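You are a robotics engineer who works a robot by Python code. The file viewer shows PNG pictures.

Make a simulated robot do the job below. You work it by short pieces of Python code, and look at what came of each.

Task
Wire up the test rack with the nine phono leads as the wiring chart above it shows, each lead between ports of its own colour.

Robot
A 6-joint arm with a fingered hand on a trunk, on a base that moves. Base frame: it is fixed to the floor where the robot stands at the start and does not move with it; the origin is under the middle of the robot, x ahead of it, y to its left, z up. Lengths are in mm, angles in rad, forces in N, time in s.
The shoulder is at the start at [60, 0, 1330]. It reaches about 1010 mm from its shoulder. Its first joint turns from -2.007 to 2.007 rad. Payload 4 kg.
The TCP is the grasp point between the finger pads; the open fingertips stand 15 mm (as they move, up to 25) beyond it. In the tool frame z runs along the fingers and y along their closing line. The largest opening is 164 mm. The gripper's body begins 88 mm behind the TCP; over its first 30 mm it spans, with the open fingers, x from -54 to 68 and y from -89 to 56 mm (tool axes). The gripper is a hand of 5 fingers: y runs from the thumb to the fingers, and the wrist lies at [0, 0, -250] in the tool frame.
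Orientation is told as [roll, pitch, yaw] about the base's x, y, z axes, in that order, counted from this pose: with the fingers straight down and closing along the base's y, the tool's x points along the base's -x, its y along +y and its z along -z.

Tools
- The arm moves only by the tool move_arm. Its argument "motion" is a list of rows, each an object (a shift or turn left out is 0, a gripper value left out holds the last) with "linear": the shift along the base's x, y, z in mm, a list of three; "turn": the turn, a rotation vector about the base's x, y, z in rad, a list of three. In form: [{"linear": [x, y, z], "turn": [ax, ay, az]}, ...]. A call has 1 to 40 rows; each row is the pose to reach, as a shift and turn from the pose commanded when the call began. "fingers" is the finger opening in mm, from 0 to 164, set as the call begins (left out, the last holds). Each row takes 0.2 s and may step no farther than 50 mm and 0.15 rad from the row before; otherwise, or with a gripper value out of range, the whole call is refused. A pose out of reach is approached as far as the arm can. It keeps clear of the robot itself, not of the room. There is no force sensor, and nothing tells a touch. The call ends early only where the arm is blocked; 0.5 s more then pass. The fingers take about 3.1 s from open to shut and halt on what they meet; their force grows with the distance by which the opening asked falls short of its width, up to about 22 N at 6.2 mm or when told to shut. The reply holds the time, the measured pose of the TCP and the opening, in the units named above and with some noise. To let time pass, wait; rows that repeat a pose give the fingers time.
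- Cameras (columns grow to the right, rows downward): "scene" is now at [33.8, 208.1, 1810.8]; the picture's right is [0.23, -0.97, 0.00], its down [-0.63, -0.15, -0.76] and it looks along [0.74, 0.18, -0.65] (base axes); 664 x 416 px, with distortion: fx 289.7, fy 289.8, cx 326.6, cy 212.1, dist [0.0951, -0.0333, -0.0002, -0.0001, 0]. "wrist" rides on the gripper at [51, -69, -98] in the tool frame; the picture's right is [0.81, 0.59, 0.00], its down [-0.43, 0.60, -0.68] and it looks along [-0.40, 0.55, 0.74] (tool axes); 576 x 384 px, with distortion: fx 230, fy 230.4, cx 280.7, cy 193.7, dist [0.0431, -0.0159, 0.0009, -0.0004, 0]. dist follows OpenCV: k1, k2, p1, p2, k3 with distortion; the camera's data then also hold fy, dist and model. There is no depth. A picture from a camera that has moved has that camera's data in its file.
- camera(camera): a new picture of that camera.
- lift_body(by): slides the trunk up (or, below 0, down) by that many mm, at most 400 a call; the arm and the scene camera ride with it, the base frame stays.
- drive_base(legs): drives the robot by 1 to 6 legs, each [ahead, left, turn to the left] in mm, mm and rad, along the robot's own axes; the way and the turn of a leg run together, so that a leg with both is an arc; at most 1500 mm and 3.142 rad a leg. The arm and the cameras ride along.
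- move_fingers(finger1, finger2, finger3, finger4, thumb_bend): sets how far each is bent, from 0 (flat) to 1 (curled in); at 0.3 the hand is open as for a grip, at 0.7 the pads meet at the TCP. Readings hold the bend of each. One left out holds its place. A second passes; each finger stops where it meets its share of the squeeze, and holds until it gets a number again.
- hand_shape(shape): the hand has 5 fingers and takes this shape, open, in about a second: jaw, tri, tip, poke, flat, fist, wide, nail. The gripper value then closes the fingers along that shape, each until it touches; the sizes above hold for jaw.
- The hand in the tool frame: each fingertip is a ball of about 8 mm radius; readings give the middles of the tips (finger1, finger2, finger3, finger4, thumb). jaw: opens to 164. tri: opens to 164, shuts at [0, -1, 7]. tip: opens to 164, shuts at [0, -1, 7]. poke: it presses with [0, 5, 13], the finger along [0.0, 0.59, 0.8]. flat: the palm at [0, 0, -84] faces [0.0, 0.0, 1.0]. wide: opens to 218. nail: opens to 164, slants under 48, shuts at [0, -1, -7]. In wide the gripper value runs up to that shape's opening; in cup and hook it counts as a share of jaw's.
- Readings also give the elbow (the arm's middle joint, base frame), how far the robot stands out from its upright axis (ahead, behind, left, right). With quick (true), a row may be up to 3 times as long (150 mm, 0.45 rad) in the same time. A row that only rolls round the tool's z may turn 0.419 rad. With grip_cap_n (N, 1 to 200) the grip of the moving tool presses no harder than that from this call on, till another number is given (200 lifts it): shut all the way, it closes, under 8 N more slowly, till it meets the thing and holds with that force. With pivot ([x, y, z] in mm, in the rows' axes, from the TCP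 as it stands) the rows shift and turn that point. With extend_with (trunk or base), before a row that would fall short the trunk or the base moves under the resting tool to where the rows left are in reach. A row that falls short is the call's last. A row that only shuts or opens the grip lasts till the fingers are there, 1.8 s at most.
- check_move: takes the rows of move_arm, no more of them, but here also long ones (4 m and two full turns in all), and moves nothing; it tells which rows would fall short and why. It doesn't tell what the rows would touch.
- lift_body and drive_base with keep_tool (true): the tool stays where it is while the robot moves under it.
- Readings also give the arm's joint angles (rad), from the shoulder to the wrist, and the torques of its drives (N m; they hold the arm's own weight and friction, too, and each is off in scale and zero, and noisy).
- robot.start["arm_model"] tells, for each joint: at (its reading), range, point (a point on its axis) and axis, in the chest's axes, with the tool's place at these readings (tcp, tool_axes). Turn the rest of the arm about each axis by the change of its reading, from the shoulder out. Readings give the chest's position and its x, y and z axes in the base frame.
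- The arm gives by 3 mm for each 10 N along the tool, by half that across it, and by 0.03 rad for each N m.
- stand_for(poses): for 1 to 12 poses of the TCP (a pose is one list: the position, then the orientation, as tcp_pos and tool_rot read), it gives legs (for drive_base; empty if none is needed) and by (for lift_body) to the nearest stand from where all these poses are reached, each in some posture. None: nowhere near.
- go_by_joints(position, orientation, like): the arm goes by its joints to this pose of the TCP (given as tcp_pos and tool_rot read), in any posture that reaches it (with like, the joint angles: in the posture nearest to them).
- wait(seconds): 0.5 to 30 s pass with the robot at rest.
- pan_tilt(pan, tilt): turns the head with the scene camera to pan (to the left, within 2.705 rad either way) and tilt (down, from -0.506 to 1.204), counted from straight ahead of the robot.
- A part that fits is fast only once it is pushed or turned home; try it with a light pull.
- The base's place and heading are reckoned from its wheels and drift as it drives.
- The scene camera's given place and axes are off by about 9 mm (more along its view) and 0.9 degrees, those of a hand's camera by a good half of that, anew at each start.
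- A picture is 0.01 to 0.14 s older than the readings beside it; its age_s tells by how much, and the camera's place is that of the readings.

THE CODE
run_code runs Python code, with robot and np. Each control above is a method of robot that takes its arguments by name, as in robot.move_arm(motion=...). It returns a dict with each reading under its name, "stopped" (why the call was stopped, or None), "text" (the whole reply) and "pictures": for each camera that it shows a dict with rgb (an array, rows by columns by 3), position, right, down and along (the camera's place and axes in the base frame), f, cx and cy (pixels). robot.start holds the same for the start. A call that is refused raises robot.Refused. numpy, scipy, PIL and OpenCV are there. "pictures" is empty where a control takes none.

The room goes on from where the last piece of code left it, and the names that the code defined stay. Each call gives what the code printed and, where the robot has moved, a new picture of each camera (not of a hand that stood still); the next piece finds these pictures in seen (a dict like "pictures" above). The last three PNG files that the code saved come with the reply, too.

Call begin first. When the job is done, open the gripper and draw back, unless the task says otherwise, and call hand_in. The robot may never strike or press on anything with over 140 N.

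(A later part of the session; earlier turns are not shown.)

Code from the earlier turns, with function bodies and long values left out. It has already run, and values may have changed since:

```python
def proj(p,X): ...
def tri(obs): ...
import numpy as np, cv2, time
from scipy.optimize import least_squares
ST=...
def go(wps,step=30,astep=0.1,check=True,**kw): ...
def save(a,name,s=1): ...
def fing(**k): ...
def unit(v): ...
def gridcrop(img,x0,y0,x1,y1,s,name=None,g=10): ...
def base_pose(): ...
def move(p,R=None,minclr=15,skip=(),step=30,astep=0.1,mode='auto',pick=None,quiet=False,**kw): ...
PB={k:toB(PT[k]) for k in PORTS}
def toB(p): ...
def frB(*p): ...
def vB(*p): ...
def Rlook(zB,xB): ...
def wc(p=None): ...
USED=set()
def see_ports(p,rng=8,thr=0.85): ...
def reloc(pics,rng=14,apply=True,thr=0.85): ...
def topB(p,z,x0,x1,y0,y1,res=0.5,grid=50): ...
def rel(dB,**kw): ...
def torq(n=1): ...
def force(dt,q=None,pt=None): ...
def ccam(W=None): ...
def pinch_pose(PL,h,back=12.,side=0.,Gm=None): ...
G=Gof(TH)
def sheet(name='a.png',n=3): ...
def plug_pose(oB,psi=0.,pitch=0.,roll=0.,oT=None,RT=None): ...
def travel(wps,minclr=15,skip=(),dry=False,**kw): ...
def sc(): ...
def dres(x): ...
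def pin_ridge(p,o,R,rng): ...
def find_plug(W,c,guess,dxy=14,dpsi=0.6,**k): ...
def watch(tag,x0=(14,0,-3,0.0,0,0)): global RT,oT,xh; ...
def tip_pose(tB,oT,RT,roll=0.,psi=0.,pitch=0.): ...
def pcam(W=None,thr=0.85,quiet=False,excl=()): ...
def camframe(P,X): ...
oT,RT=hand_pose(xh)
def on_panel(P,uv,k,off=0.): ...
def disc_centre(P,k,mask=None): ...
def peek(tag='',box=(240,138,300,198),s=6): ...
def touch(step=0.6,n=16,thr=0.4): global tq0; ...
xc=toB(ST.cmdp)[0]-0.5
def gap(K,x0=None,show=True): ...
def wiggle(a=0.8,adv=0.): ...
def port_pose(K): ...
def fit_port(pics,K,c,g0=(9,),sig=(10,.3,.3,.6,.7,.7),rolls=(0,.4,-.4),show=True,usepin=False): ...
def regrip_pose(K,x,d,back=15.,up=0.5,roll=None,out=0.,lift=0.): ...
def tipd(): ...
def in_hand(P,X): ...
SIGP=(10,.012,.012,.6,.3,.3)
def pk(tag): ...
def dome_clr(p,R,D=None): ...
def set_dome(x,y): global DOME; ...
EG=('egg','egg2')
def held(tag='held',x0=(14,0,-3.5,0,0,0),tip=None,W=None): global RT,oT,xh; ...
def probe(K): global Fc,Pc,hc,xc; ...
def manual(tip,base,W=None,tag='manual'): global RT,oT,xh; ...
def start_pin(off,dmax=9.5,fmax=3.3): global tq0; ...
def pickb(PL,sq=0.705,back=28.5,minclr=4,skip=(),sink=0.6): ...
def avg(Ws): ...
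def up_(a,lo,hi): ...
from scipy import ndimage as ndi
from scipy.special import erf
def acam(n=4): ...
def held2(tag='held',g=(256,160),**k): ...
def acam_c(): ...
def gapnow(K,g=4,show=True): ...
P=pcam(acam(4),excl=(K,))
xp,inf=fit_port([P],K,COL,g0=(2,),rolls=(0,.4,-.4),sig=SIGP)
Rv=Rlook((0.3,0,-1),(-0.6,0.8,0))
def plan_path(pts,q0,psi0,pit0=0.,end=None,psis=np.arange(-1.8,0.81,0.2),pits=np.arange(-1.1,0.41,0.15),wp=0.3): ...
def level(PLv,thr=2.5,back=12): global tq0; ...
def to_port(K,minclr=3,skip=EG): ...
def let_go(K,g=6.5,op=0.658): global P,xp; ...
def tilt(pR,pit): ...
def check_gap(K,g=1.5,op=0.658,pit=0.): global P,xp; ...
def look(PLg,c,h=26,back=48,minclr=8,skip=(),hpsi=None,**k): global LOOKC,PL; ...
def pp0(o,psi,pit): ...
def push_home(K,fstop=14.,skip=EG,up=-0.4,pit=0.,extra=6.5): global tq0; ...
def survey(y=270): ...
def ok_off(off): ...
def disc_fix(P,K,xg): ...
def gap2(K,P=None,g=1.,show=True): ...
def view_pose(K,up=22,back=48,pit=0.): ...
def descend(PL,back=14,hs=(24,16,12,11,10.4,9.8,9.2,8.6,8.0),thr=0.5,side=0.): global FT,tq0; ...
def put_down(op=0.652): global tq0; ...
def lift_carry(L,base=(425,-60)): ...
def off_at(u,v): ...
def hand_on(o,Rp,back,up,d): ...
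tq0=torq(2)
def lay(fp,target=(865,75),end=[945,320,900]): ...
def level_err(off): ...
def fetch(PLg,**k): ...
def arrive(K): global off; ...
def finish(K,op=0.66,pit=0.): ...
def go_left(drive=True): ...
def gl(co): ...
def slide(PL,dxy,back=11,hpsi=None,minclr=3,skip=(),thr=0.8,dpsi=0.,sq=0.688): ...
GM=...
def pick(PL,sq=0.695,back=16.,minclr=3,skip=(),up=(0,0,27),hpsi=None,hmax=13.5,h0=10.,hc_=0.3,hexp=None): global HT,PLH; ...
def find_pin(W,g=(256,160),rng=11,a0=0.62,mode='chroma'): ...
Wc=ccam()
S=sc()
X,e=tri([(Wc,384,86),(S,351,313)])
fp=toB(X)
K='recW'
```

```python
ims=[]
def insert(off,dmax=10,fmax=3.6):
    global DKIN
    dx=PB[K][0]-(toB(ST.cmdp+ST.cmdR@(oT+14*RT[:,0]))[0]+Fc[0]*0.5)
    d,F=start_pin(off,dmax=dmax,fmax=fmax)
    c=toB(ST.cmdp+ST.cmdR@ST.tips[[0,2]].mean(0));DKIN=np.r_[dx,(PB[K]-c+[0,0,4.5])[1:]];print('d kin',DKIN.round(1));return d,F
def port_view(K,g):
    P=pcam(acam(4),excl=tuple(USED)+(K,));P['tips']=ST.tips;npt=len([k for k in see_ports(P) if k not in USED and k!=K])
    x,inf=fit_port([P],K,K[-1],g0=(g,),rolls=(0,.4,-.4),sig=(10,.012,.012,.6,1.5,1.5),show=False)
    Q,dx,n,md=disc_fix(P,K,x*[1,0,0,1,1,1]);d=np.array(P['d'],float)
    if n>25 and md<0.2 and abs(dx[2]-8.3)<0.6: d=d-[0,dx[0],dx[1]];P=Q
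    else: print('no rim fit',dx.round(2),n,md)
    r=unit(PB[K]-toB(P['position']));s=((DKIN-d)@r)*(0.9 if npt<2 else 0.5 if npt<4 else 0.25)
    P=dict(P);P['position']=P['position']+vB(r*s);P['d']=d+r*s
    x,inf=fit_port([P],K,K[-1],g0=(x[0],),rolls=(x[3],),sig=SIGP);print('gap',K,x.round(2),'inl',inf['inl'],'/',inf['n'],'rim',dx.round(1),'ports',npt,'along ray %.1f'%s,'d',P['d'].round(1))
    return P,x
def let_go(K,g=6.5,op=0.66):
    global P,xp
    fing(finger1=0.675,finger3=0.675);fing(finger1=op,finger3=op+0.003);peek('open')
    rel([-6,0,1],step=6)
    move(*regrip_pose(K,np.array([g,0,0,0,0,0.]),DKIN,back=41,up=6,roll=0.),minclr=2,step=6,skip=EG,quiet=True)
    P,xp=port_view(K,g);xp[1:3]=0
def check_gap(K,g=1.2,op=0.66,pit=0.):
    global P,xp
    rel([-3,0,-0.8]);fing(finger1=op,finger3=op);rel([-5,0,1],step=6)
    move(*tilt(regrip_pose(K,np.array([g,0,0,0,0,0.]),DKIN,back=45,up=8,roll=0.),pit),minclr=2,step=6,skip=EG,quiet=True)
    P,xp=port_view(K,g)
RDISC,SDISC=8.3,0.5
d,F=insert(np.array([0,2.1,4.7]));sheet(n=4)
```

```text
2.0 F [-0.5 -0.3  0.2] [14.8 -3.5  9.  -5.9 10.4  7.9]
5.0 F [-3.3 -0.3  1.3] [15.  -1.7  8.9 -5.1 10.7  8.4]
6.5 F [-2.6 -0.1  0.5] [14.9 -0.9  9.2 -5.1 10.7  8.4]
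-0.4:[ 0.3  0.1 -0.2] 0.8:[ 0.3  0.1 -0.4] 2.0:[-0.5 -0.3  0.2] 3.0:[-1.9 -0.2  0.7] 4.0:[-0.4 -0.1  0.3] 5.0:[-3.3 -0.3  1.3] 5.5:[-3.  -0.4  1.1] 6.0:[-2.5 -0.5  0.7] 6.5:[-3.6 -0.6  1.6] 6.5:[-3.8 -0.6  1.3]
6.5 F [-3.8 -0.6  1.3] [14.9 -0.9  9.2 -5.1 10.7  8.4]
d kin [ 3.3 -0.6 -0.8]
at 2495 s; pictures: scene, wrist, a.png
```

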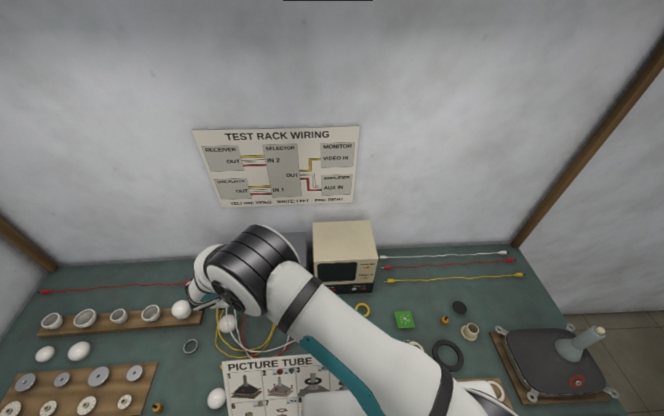

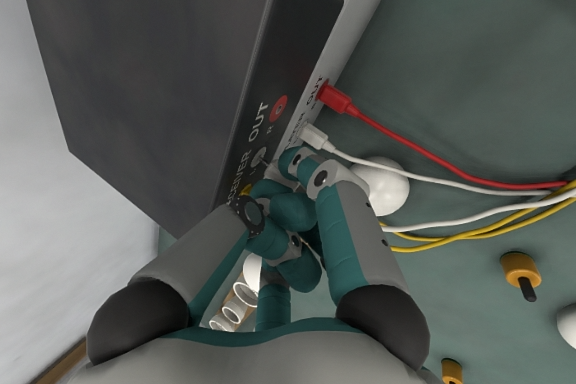

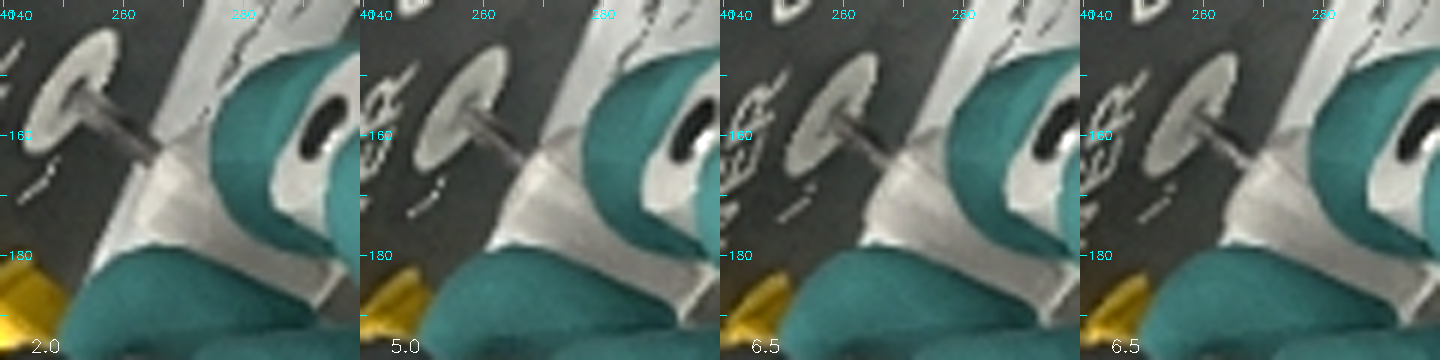

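```python
ims=[]
def more(dmax=10,fmax=4.3,n=12,a=1.1,bias=(0,0)):
    global DKIN
    log=[];rel([0,*bias]);F=force(torq(1)-tq0);hi=0
    for i in range(n):
        wiggle(a,0.9 if F[0]>-2.5 else 0.5 if F[0]>-fmax else 0)
        F=force(torq(2)-tq0);d=toB(ST.cmdp)[0]-xc;log.append('%.1f:%s'%(d,F.round(1)))
        if tipd()<20.5 or np.abs(F[1:]).max()>3.5: print('SLIP?');break
        lat=np.array([F[1],F[2]+0.3*F[0]])
        if np.abs(lat).max()>0.4: rel([0,*np.clip(lat*0.5,-.6,.6)])
        hi=hi+1 if F[0]<-fmax else 0
        if hi>=3 or d>=dmax:break
        if i%3==2:peek(round(d,1))
    print(' '.join(log));peek(round(d,1))
    c=toB(ST.cmdp+ST.cmdR@ST.tips[[0,2]].mean(0));DKIN[1:]=(PB[K]-c+[0,0,4.5])[1:];print('d kin',DKIN.round(1))
more(bias=(-0.6,0.3));sheet(n=4)
```

```text
8.4 F [-3.2 -0.3  0.6] [15.1 -0.2  8.5 -5.1 10.7  8.4]
9.9 F [-3.9 -0.2  1. ] [15.  -0.7  8.6 -5.1 10.7  8.4]
7.0:[-2.3 -0.2  0.6] 7.9:[-3.  -0.3  1. ] 8.4:[-3.1 -0.3  0.6] 8.9:[-3.5  0.2  1.2] 9.4:[-2.8 -0.3  0.6] 9.9:[-3.7 -0.2  0.9] 10.4:[-3.5 -0.2  1.4]
10.4 F [-3.4 -0.1  1.4] [15.  -0.7  8.6 -5.1 10.7  8.4]
d kin [ 3.3  0.  -1.3]
at 2518 s; pictures: scene, wrist, a.png
```

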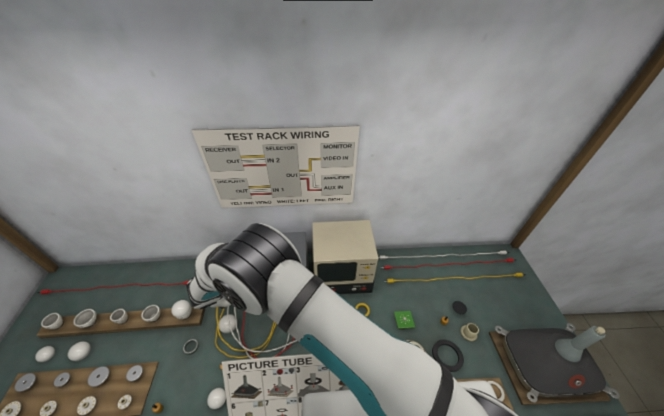

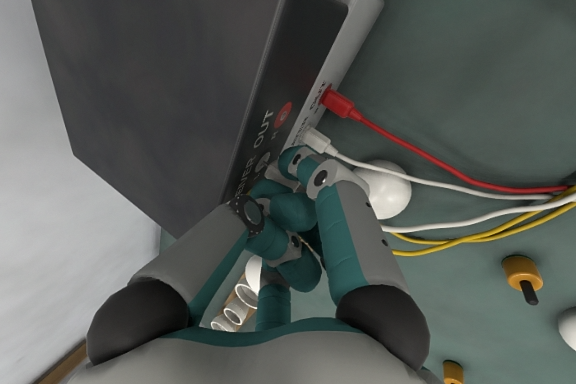

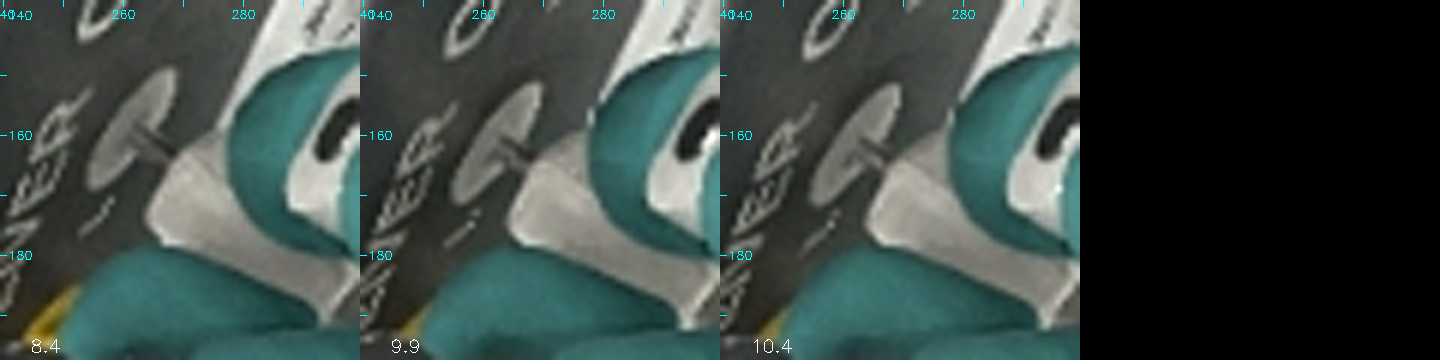

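```python
ims=[];finish(K)
```

```text
open F [-0.  -0.1 -0.2] [ 16.   -4.4   6.4 -10.3  12.6   5.6]
pnp ['recR'] [ 1.  -0.6  0.5 -0.1 -0.1  0. ] res 0.01
gap recW [ 6.44  0.    0.    0.16 -0.03 -0.01] inl 53 / 54 rim [ 0.7 -0.2  8.7] ports 1 along ray 3.0 d [ 2.6  0.2 -1.2]
shut F [-4.6 -0.3  2.1] [ 8.9 -4.2  7.7 -5.8  6.5  8. ]
1.5:[-5.5 -0.1  3.3] 3.0:[-8.3 -1.7  2.2] 4.0:[-6.5  0.9  2.6] 5.5:[-13.8  -0.7   4.9] 5.9:[-12.   -1.1   4.4] 6.9:[-8.8 -0.7  2.7] 7.9:[-12.   -1.    4.8] 8.9:[-13.2  -1.5   4.9] 9.3:[-11.3  -0.7   3.6] 10.3:[-14.6  -0.3   6. ] 10.7:[-17.8  -1.1   6.9] tipd 17.4 lat [-1.4  1.5]
end F [-17.3   0.6   6.1] [ 8.2 -3.1  7.2 -5.8  7.2  8.6]
pnp ['recR'] [ 0.3 -1.7 -0.5 -0.   0.1 -0.2] res 0.01
gap recW [ 1.38  0.    0.    0.18 -0.06 -0.02] inl 46 / 47 rim [ 0.7 -0.2  8.6] ports 1 along ray 3.2 d [ 2.  -0.7 -2.5]
['disR', 'disW', 'disY', 'in1R', 'in1W', 'in1Y', 'in2Y', 'recW', 'recY']
at 2561 s; pictures: scene, wrist, a.png
```

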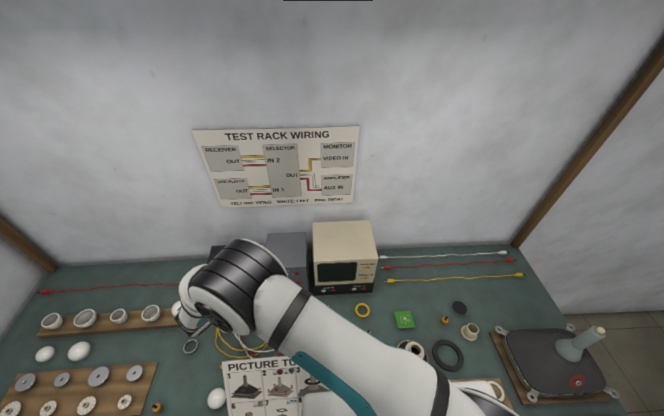

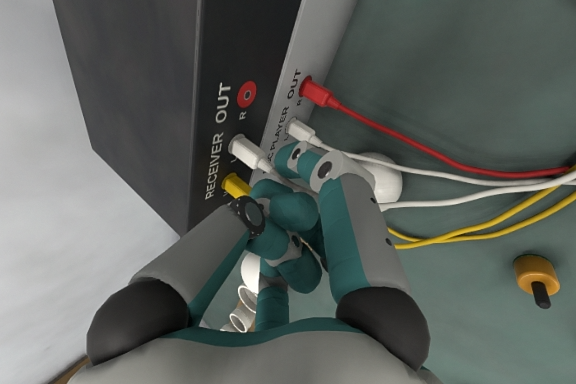

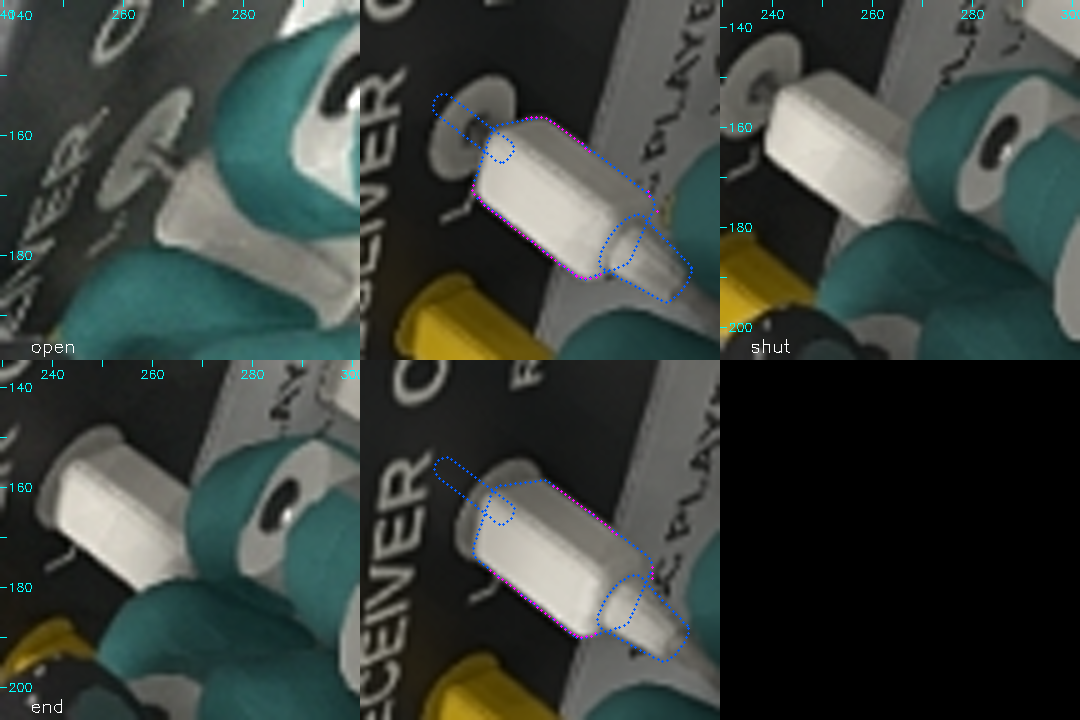

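```python
rel([0,0,45],step=10);rel([-25,0,80],step=20)
move(frB(900,150,1060),Rv,minclr=10,quiet=True);print(reloc([wc(acam(3))]),np.round(base_pose(),3))
def survey2(y=270):
    move(frB(860,y,1080),Rlook((-0.35,0,-1),(-0.6,0.8,0)),minclr=8,quiet=True);W1=ccam(acam(2));save(topB(W1,764,720,1000,y-330,y+290,0.5,50),'b.png');return W1
W1=survey2()
```

```text
reloc [['outR', 'outW', 'outY', 'in2R', 'in2W', 'recR', 'auxW', 'tapW', 'vidY', 'vidOut']] shift [ 0.   0.8 -0.  19.5] rms 0.20
[ 0.039  0.752 -0.042 19.524] [430.04  -57.204   0.014]
at 2570 s; pictures: scene, wrist, b.png
```

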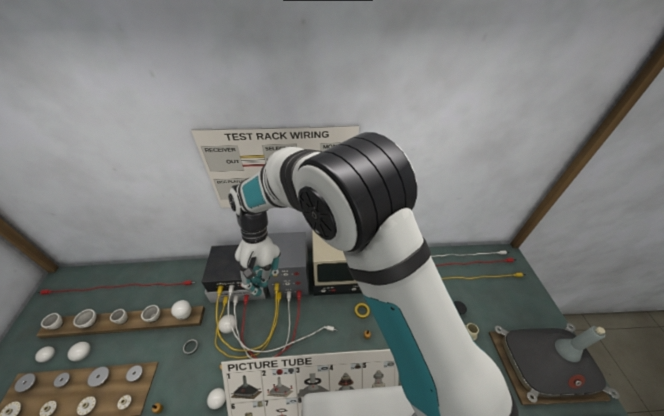

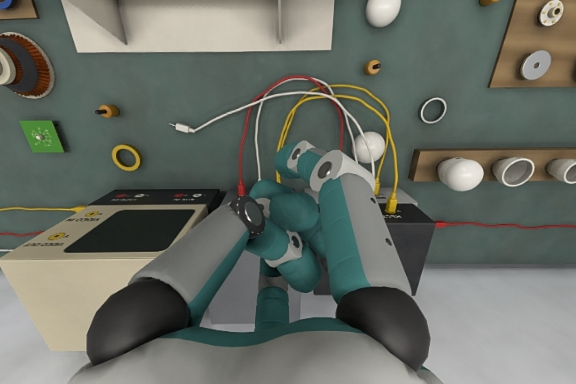

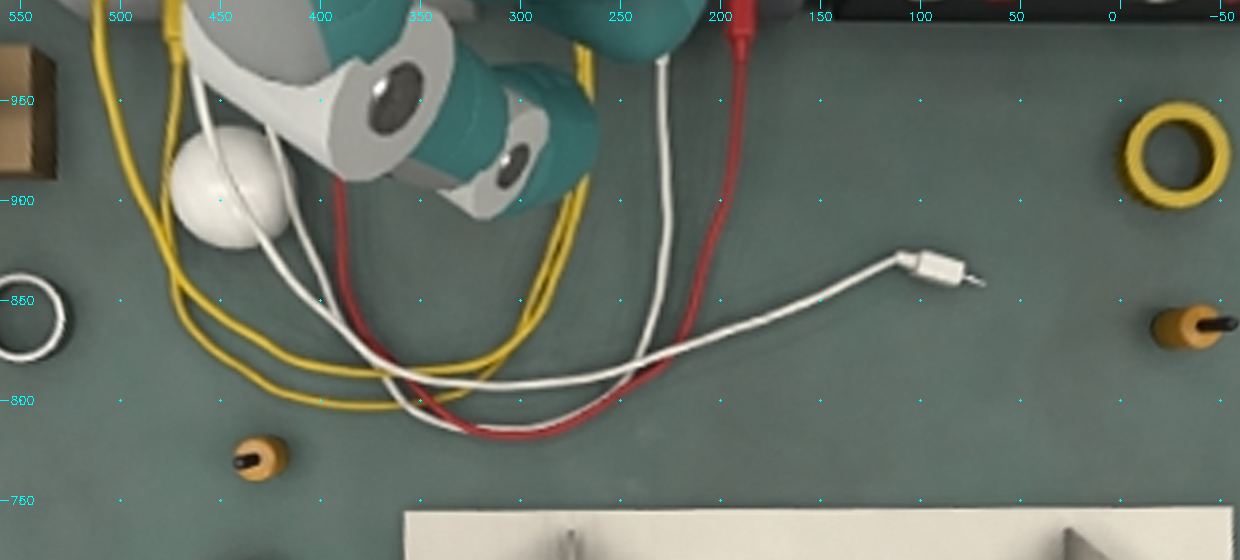

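```python
ims=[];K='in2W'
if fetch([863,79,-1.87],hpsi=-1.75):
    travel([tip_pose([885,75,870],oT,RT,psi=-1.3),tip_pose([945,150,905],oT,RT,psi=-0.55),tip_pose([970,222,895],oT,RT,psi=-0.05),tip_pose([975,234,872],oT,RT)],minclr=4,skip=EG,vmax=12)
    arrive(K)
sheet(n=4)
```

```text
plug [860.61  80.03  -1.86] {'n': 77, 'inl': 75, 'med': 0.23, 'pin': 0, 'po': np.float64(0.0), 's': 0.35}
touch at 11.1 [-0.  -0.2  1.6]
down F [0.  0.  2.2] [ 19.2  -6.9   5.7 -11.8  16.    6.9]
shift [-0.6  1.2]
before shut [-0.1 -0.2 -0.2]
shut F [-0.   1.2  2.2] [11.3 -4.5  9.  -7.8  9.6  9.1]
up F [-0.2  0.2 -0.1] [12.4 -3.6  9.6 -7.1 10.1  7.7]
tipd 23.9
pin [251.1 152.4] {'s': 0.13, 'amp': 0.16, 'rms': 0.84, 'ang': 0.69}
held [16.71 -0.13 -4.    0.01 -0.06 -0.13] [17.62 -0.2  -4.75 -0.   -0.02 -0.12] {'n': 23, 'inl': 23, 'med': 0.17, 'pin': 0, 'po': np.float64(0.0)} tip px [252.4 153.4]
pitch/yaw [ 1.   -0.02 -0.  ]
32 rows {'err': 0.1, 'step': 0.09, 'clr': (35.1, 'table', 15), 'q': array([-0.75 ,  0.945,  2.032, -2.223,  0.553,  0.418])}
there F [-3.3 -0.1  4.4] [12.4 -4.2  9.4 -7.1 10.1  7.7]
pnp ['outR', 'outW', 'outY', 'in2R', 'in2W'] [-0.2 -0.6 -0.  -2.8  3.3  5.3] res 1.04
contact after 5.4 [-1.56  0.21  0.84]
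disc [ 0.   0.6 -0.6] 0.77 tip px [253.2 154. ] offset [-1.6  0.3  5.2] model [-2.1 -1.3  7.1]
level err [-1.3  2.6]
at 2613 s; pictures: scene, wrist, a.png
```

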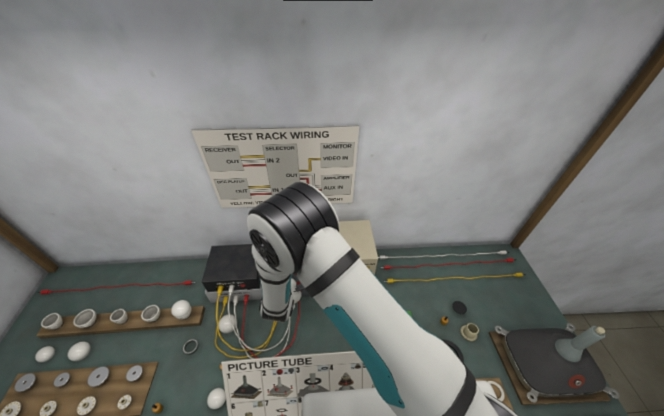

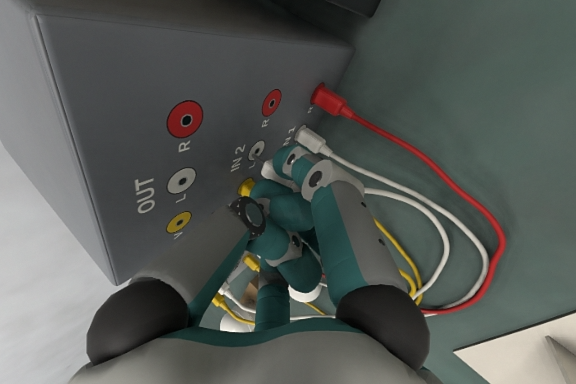

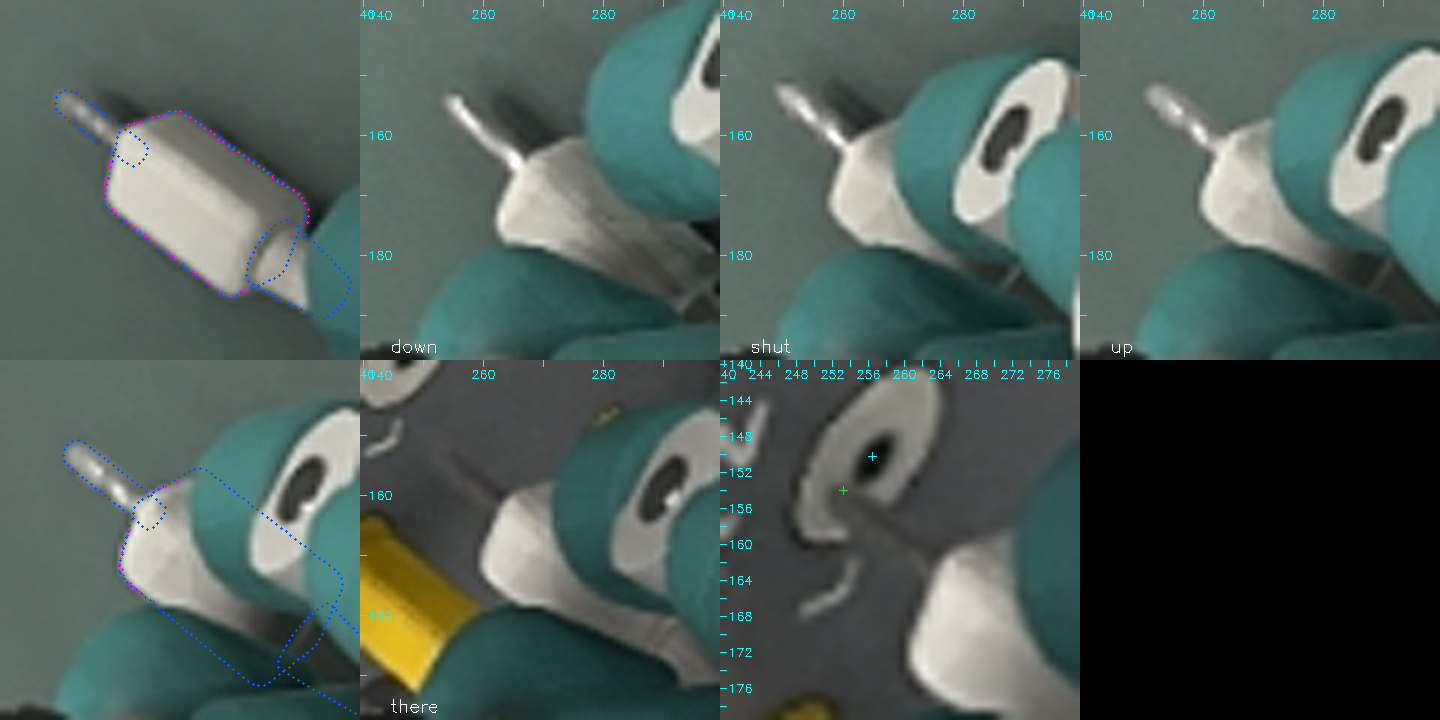

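```python
ims=[]
def insert2(off):
    d,F=insert(np.array(off,float))
    if 4<d<9.3 and tipd()>20.5: more()
    sheet(n=4)
insert2([0,0,5.6])
```

```text
MISSED?
-0.0:[ 0.3  0.1 -1. ] 1.2:[-2.1  0.   0.5]
1.2 F [-2.1  0.   0.5] [13.3 -1.9  9.  -6.5 10.6  7.2]
d kin [-0.4 -1.7 -1.3]
at 2618 s; pictures: scene, wrist, a.png
```

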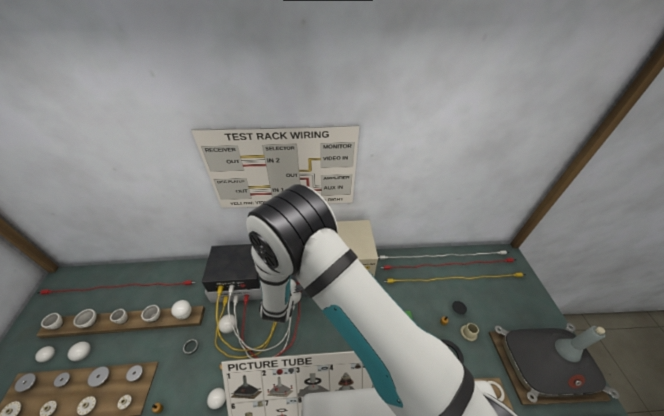

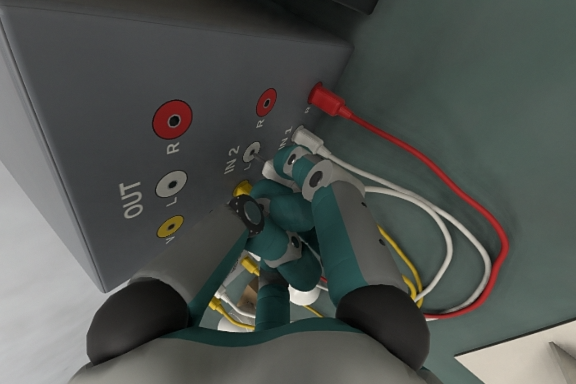

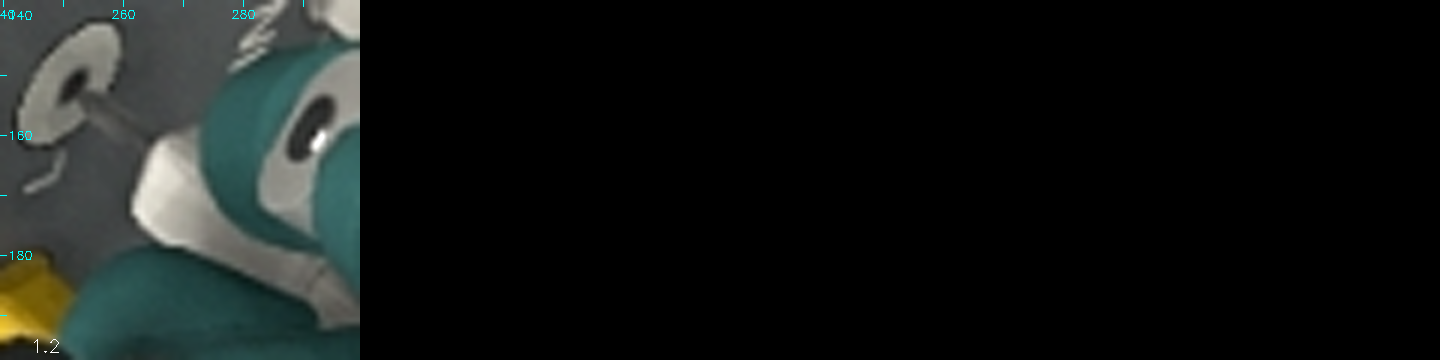

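```python
ims=[]
def zoom(W,box=(238,138,278,178),s=12,marks=()):
    x0,y0,x1,y1=box;g=min(3,200/np.percentile(W['rgb'][y0:y1,x0:x1],97));a=gridcrop(np.clip(W.get('f32',W['rgb'])*g,0,255).astype(np.uint8),x0,y0,x1,y1,s,None,4)
    for m,cl in marks:cv2.drawMarker(a,tuple(int(v) for v in (np.array(m)-[x0,y0]+.5)*s),cl,cv2.MARKER_CROSS,11,1)
    return a
Pc=pcam(acam(8),excl=tuple(USED));hc,sc_=disc_centre(Pc,K);print(hc-PB[K],sc_,proj(Pc,frB(hc)))
save(zoom(Pc,marks=[(proj(Pc,frB(hc))[0],(0,255,255)),(proj(Pc,frB(hc+[-1.65,0,0]))[0],(255,0,0))]),'a.png',2)
```

```text
pnp ['outR', 'outW', 'outY', 'in2R', 'in2W'] [-1.5 -0.9 -0.7 -2.5  4.7  5.3] res 0.95
[ 0.     0.138 -0.116] 0.8307404518127441 [[251.525 151.629]]
at 2618 s; pictures: a.png
```

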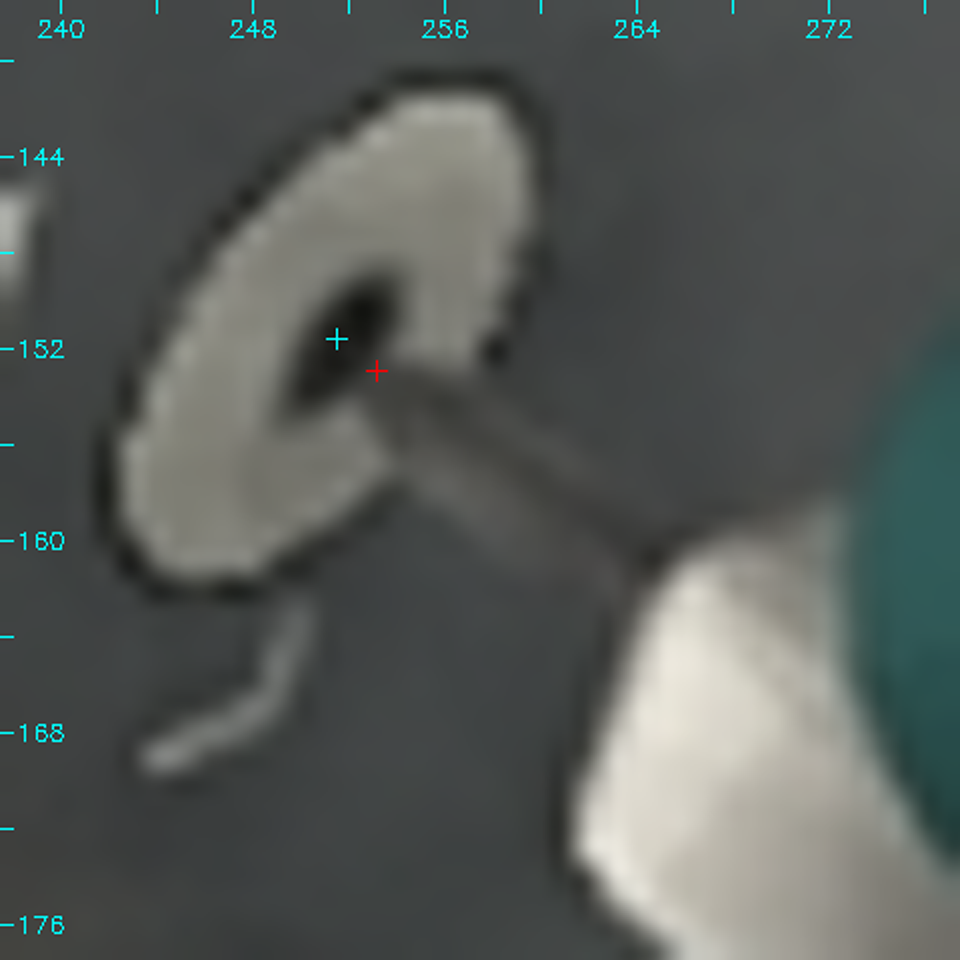

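```python
ims=[];off=off_at(254.3,154.6);Fc=np.array([-2.1,0,0.5])
insert2(off)
```

```text
offset [-1.6  2.1 -2. ]
2.6 F [ 0.1 -0.2 -0.1] [14.  -4.4  8.9 -6.5 10.6  7.2]
5.6 F [-2.  -0.2  0.6] [13.3 -2.5  9.6 -6.5 10.6  7.2]
8.1 F [-2.5 -0.5  1. ] [13.5 -3.5  9.6 -6.5 10.6  7.2]
0.4:[-0.2 -0.1  0.4] 1.6:[-0.2 -0.2  0.1] 2.6:[ 0.1 -0.2 -0.1] 3.6:[-0.8 -0.1  0.1] 4.6:[-1.5  0.   0.5] 5.6:[-2.  -0.2  0.6] 6.6:[-1.1 -0.1  0.3] 7.6:[-2.9 -0.4  0.7] 8.1:[-2.5 -0.5  1. ] 8.6:[-1.7  0.3  0.6] 9.6:[-2.8 -0.3  1.1] 10.1:[-2.6  0.5  0.7]
10.1 F [-2.6  0.5  0.7] [14.5 -3.2  9.1 -6.5 10.6  7.2]
d kin [-0.5  1.2 -3.4]
at 2648 s; pictures: scene, wrist, a.png
```

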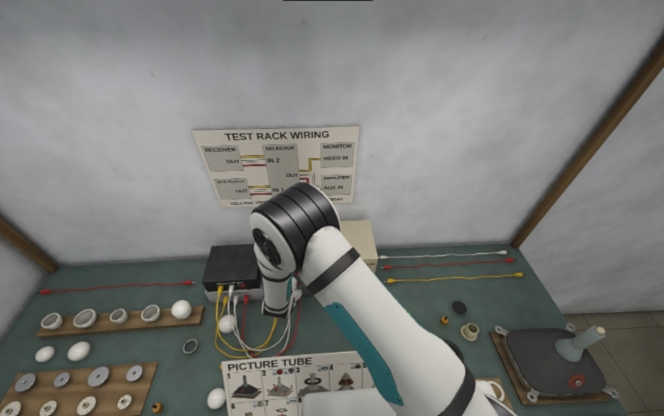

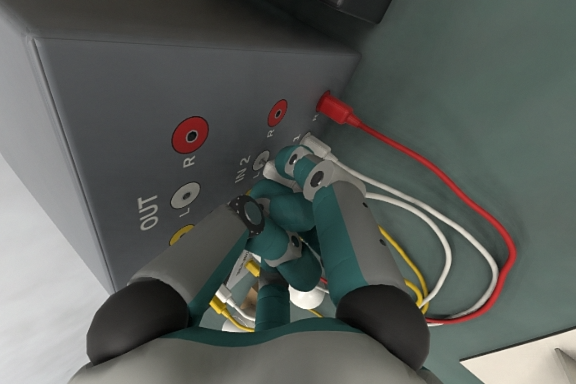

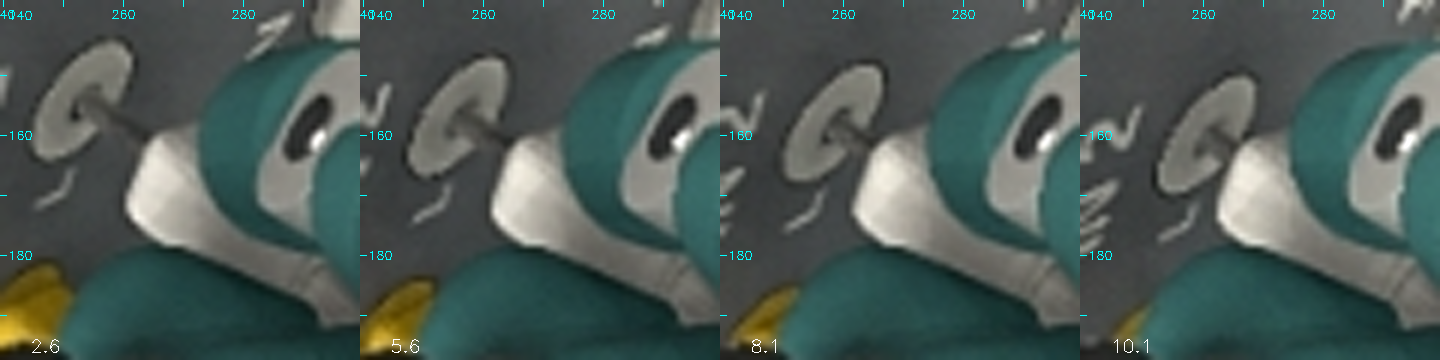

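```python
ims=[];finish(K)
```

```text
open F [-0.1 -0.2  0.1] [ 15.2  -5.5   7.  -10.7  13.7   5.9]
pnp ['outR', 'outW', 'outY', 'in2R'] [-2.8 -0.7 -0.4 -2.6  8.5 10.5] res 0.67
gap in2W [ 7.31  0.01  0.01  0.19 -0.19 -0.18] inl 67 / 68 rim [ 0.5 -0.   8.4] ports 4 along ray 1.1 d [-2.3 -0.5 -1.1]
shut F [-2.5  0.5  0.4] [ 8.5 -3.4  9.3 -6.2  7.9  8.8]
1.5:[-4.3  0.2  0.1] 3.0:[-5.2  0.5  0.5] 4.5:[-5.3  0.4 -0.3] 6.0:[-6.8  0.3  0.1] 7.5:[-5.7 -0.3 -0.3] 9.0:[-6.8 -0.2 -0.9] 10.5:[-9.4  0.4  0.5] 11.5:[-11.    2.1   1.9] 12.5:[-11.7   0.7   1.4] 13.5:[-12.8   1.3   0.9] 13.9:[-13.3   0.3   1.5] tipd 17.6 lat [ 1.1 -1.2]
end F [-13.3   0.3   1.5] [ 9.1 -2.2  6.8 -4.9  8.4  8.1]
pnp ['outR', 'outW', 'outY', 'in2R'] [-2.  -0.4 -1.1  0.7  4.8 11.3] res 0.59
gap in2W [ 0.82 -0.   -0.    0.16  0.09  0.04] inl 54 / 54 rim [ 0.4 -0.1  8.2] ports 4 along ray 0.9 d [-1.6 -0.4 -1.6]
['disR', 'disW', 'disY', 'in1R', 'in1W', 'in1Y', 'in2W', 'in2Y', 'recW', 'recY']
at 2693 s; pictures: scene, wrist, a.png
```

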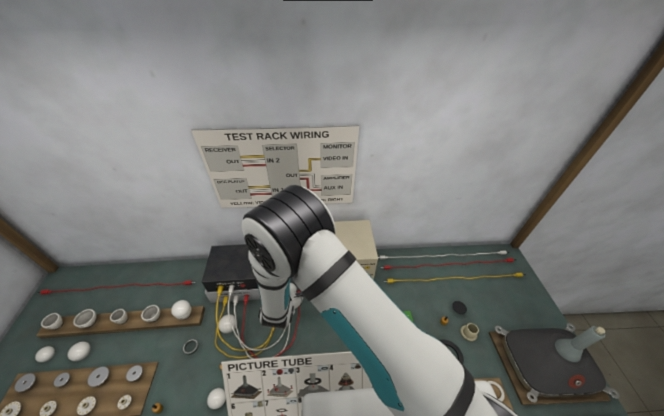

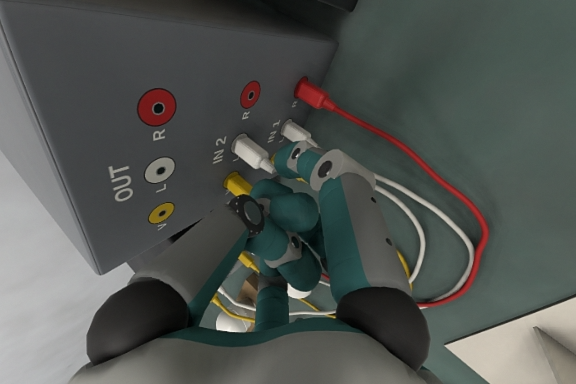

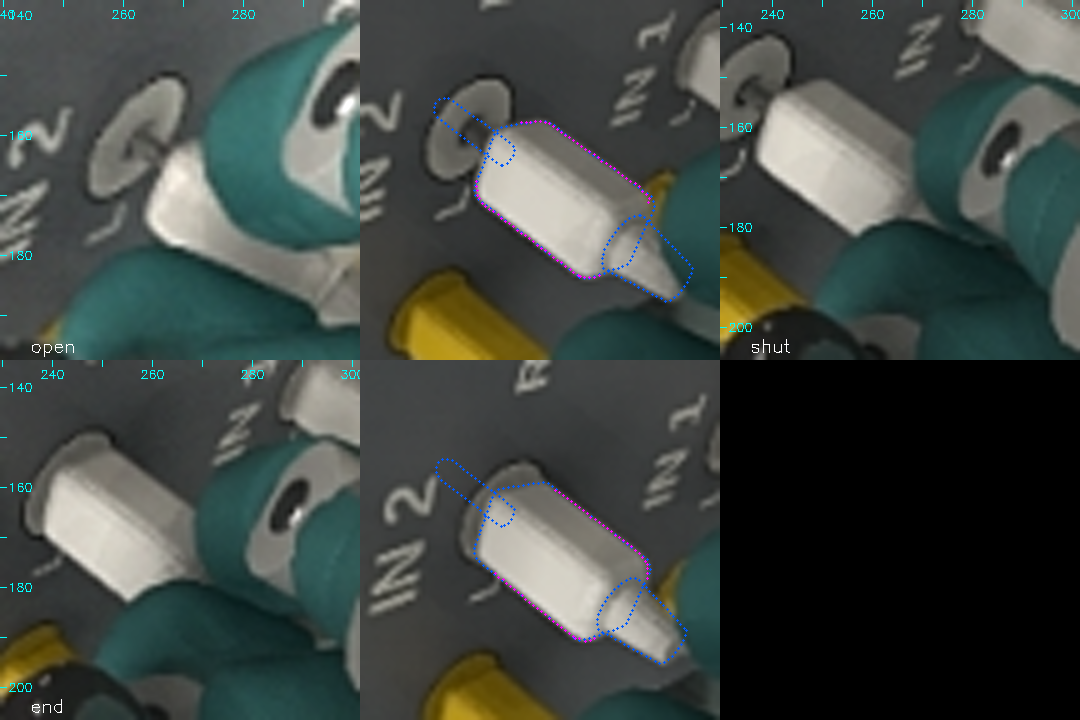

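```python
ims=[];COL='R'
rel([-10,0,50],step=15);rel([-25,0,100],step=25)
go_left()
ok=fetch([1074,607,-1.55],back=15.5,hmax=15,hexp=11.5);print(ok);sheet(n=5)
```

```text
base [448.556 549.076   0.027] None
reloc [['outR', 'outW', 'outY', 'recR', 'auxW', 'tapW']] shift [ 4.4 -7.3 -1.3  1.6] rms 0.23
[ 4.39  -7.305 -1.28   1.571] [444.727 557.236   0.025]
plug [1074.42  607.79   -1.55] {'n': 77, 'inl': 74, 'med': 0.27, 'pin': 0, 'po': np.float64(0.0), 's': 0.6}
touch at 13.2 [-0.1  0.4  1.9]
down F [-0.2  1.5  2.6] [ 19.5  -7.5   6.6 -12.   17.    7.3]
shift [-1.5  1.5]
before shut [0.  0.2 0.1]
shut F [ 0.  -0.2  0.7] [10.9 -4.2  8.2 -7.8 10.1  9.3]
up F [-0.   0.3  0.1] [10.4 -3.2  8.1 -8.2 10.5  8.9]
tipd 23.1
pin [252.4 152.9] {'s': 0.071, 'amp': 0.105, 'rms': 0.62, 'ang': 0.75}
held [16.51 -0.12 -3.99 -0.06 -0.07 -0.14] [15.57 -0.24 -5.57  0.01 -0.09 -0.24] {'n': 19, 'inl': 19, 'med': 0.1, 'pin': 0, 'po': np.float64(0.0)} tip px [253.7 154. ]
pitch/yaw [ 1.   -0.08  0.03]
True
at 2733 s; pictures: scene, wrist, b.png, a.png
```

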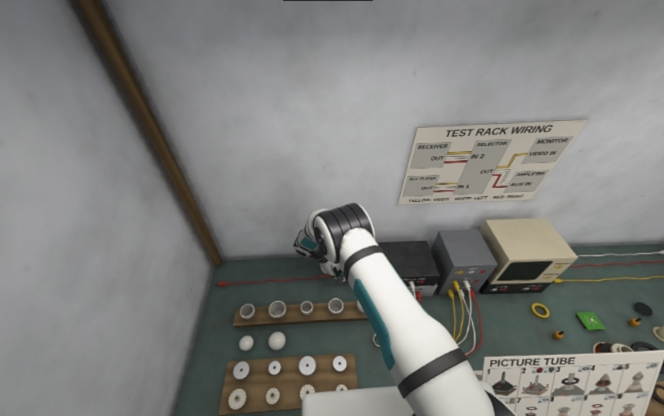

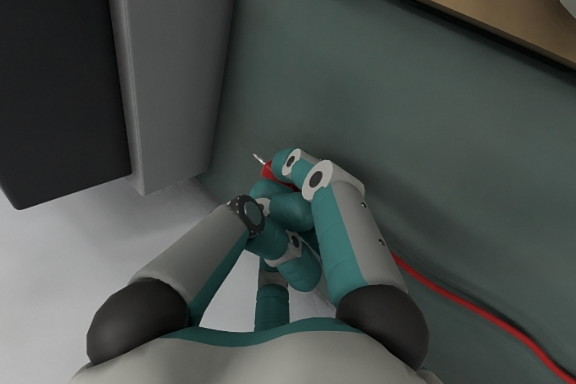

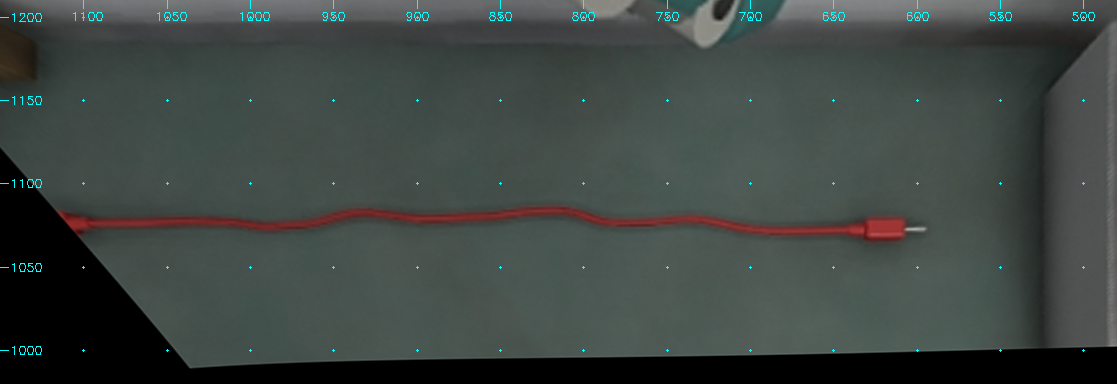

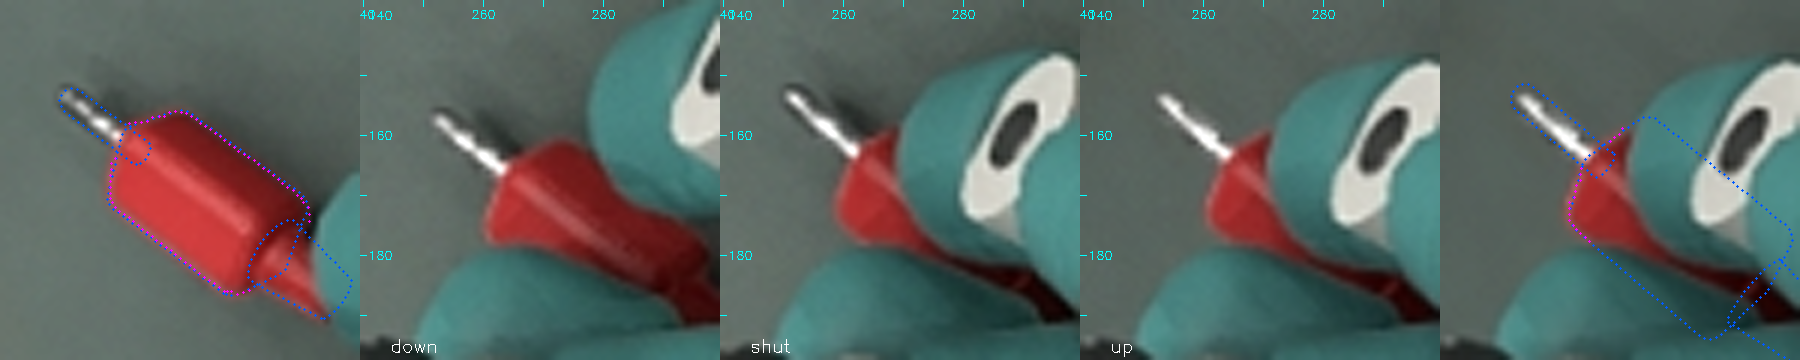

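```python
ims=[]
def repinch(back,dh=-0.5):
    global tq0
    go([pinch_pose(PLH,HT+6,back,Gm=GM)],step=8);tq0=torq(2);go([pinch_pose(PLH,HT+0.6,back,Gm=GM)],step=3)
    fing(finger1=0.675,finger3=0.675);fing(finger1=0.664,finger3=0.664);go([pinch_pose(PLH,HT+dh,back,Gm=GM)]);torq();peek('open')
    fing(finger1=0.695,finger3=0.695);peek('shut');rel([0,0,3]);rel([0,0,27],step=6);torq();print('tipd',round(tipd(),1))
repinch(15.5);held2(g=(252,155));sheet(n=3)
```

```text
open F [-0.1  0.   0.2] [14.6 -4.5  6.  -9.4 13.   7.3]
shut F [-0.1  0.7  1.4] [10.7 -3.8  6.9 -8.2  9.5  8.1]
tipd 23.7
pin [249.6 152.5] {'s': 0.086, 'amp': 0.106, 'rms': 0.7, 'ang': 0.7}
held [18.06 -0.18 -4.26  0.01 -0.09 -0.16] [17.5  -0.13 -4.63  0.02 -0.1  -0.33] {'n': 22, 'inl': 22, 'med': 0.12, 'pin': 0, 'po': np.float64(0.0)} tip px [251.  153.6]
at 2743 s; pictures: scene, wrist, a.png
```

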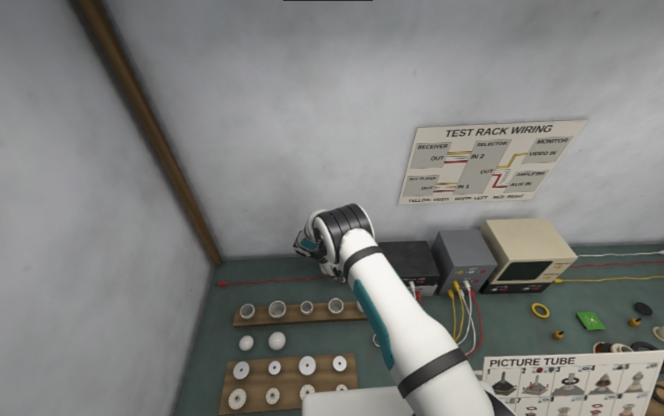

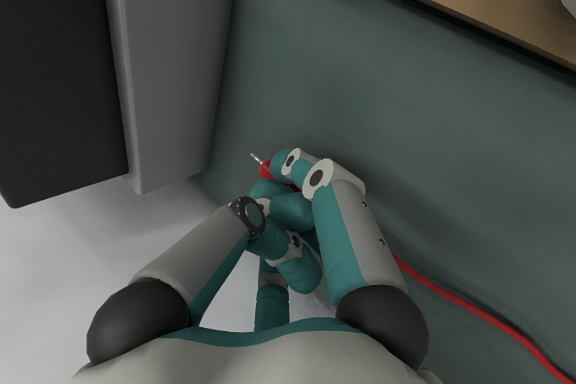

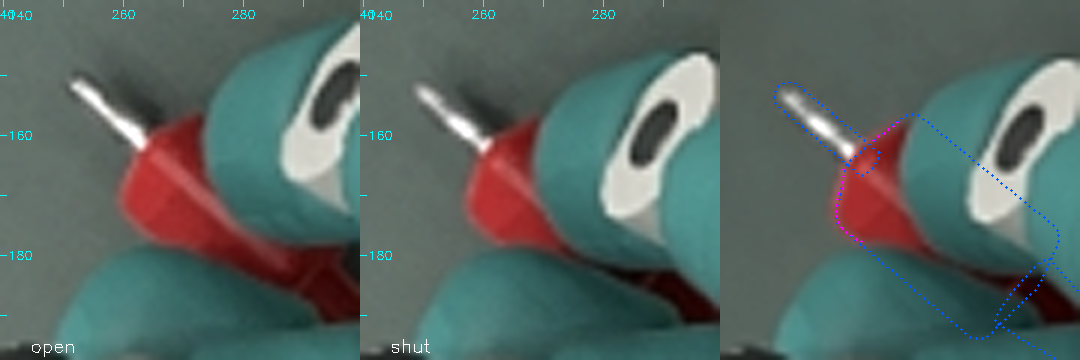

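```python
ims=[]
LIFT_R=[plug_pose([1078,660,900],-1.45,-0.05),plug_pose([1080,770,1100],-1.15,-0.1),plug_pose([1075,780,1270],-0.95,-0.15),plug_pose([1050,700,1385],-0.85,-0.2),plug_pose([898,595,1385],-1.0,-0.25)]
travel(LIFT_R,dry=True,skip=('table',))
lift_carry(LIFT_R,base=(422,-70));sheet(n=3)
```

```text
44 rows {'err': 0.1, 'step': 0.07, 'clr': (44.9, 'cup2', 9), 'q': array([-0.348, -0.256,  1.985, -0.415,  1.346, -1.058])}
21 rows {'err': 0.1, 'step': 0.05, 'clr': (44.9, 'cup2', 9), 'q': array([-0.566,  0.75 ,  1.458, -0.622,  1.125, -0.441])}
1100 F [-1.2 -0.4  0.1] [11.1 -3.2  6.1 -7.8 11.   8. ]
23.71623916222806
20 rows {'err': 0.0, 'step': 0.05, 'clr': (81.3, 'wall', 8), 'q': array([-0.439,  0.206,  1.504, -0.46 ,  1.332, -1.109])}
1385 F [-3.8  0.4  2.3] [11.1 -3.2  6.1 -7.8 11.   8. ]
23.71623916222806
19 rows {'err': 0.1, 'step': 0.04, 'clr': (86.6, 'lamp', 'arm'), 'q': array([-0.349, -0.252,  1.985, -0.415,  1.344, -1.056])}
base [425.675 -59.739   0.02 ] None
driven F [-4.8  1.3  5.7] [ 8.8 -1.9  6.7 -7.1 11.1  8.1]
20.585674630674603 [ 868.385  -10.068 1400.035] [-0.351 -0.253  1.981 -0.415  1.349 -1.056]
at 2762 s; pictures: scene, wrist, a.png
```

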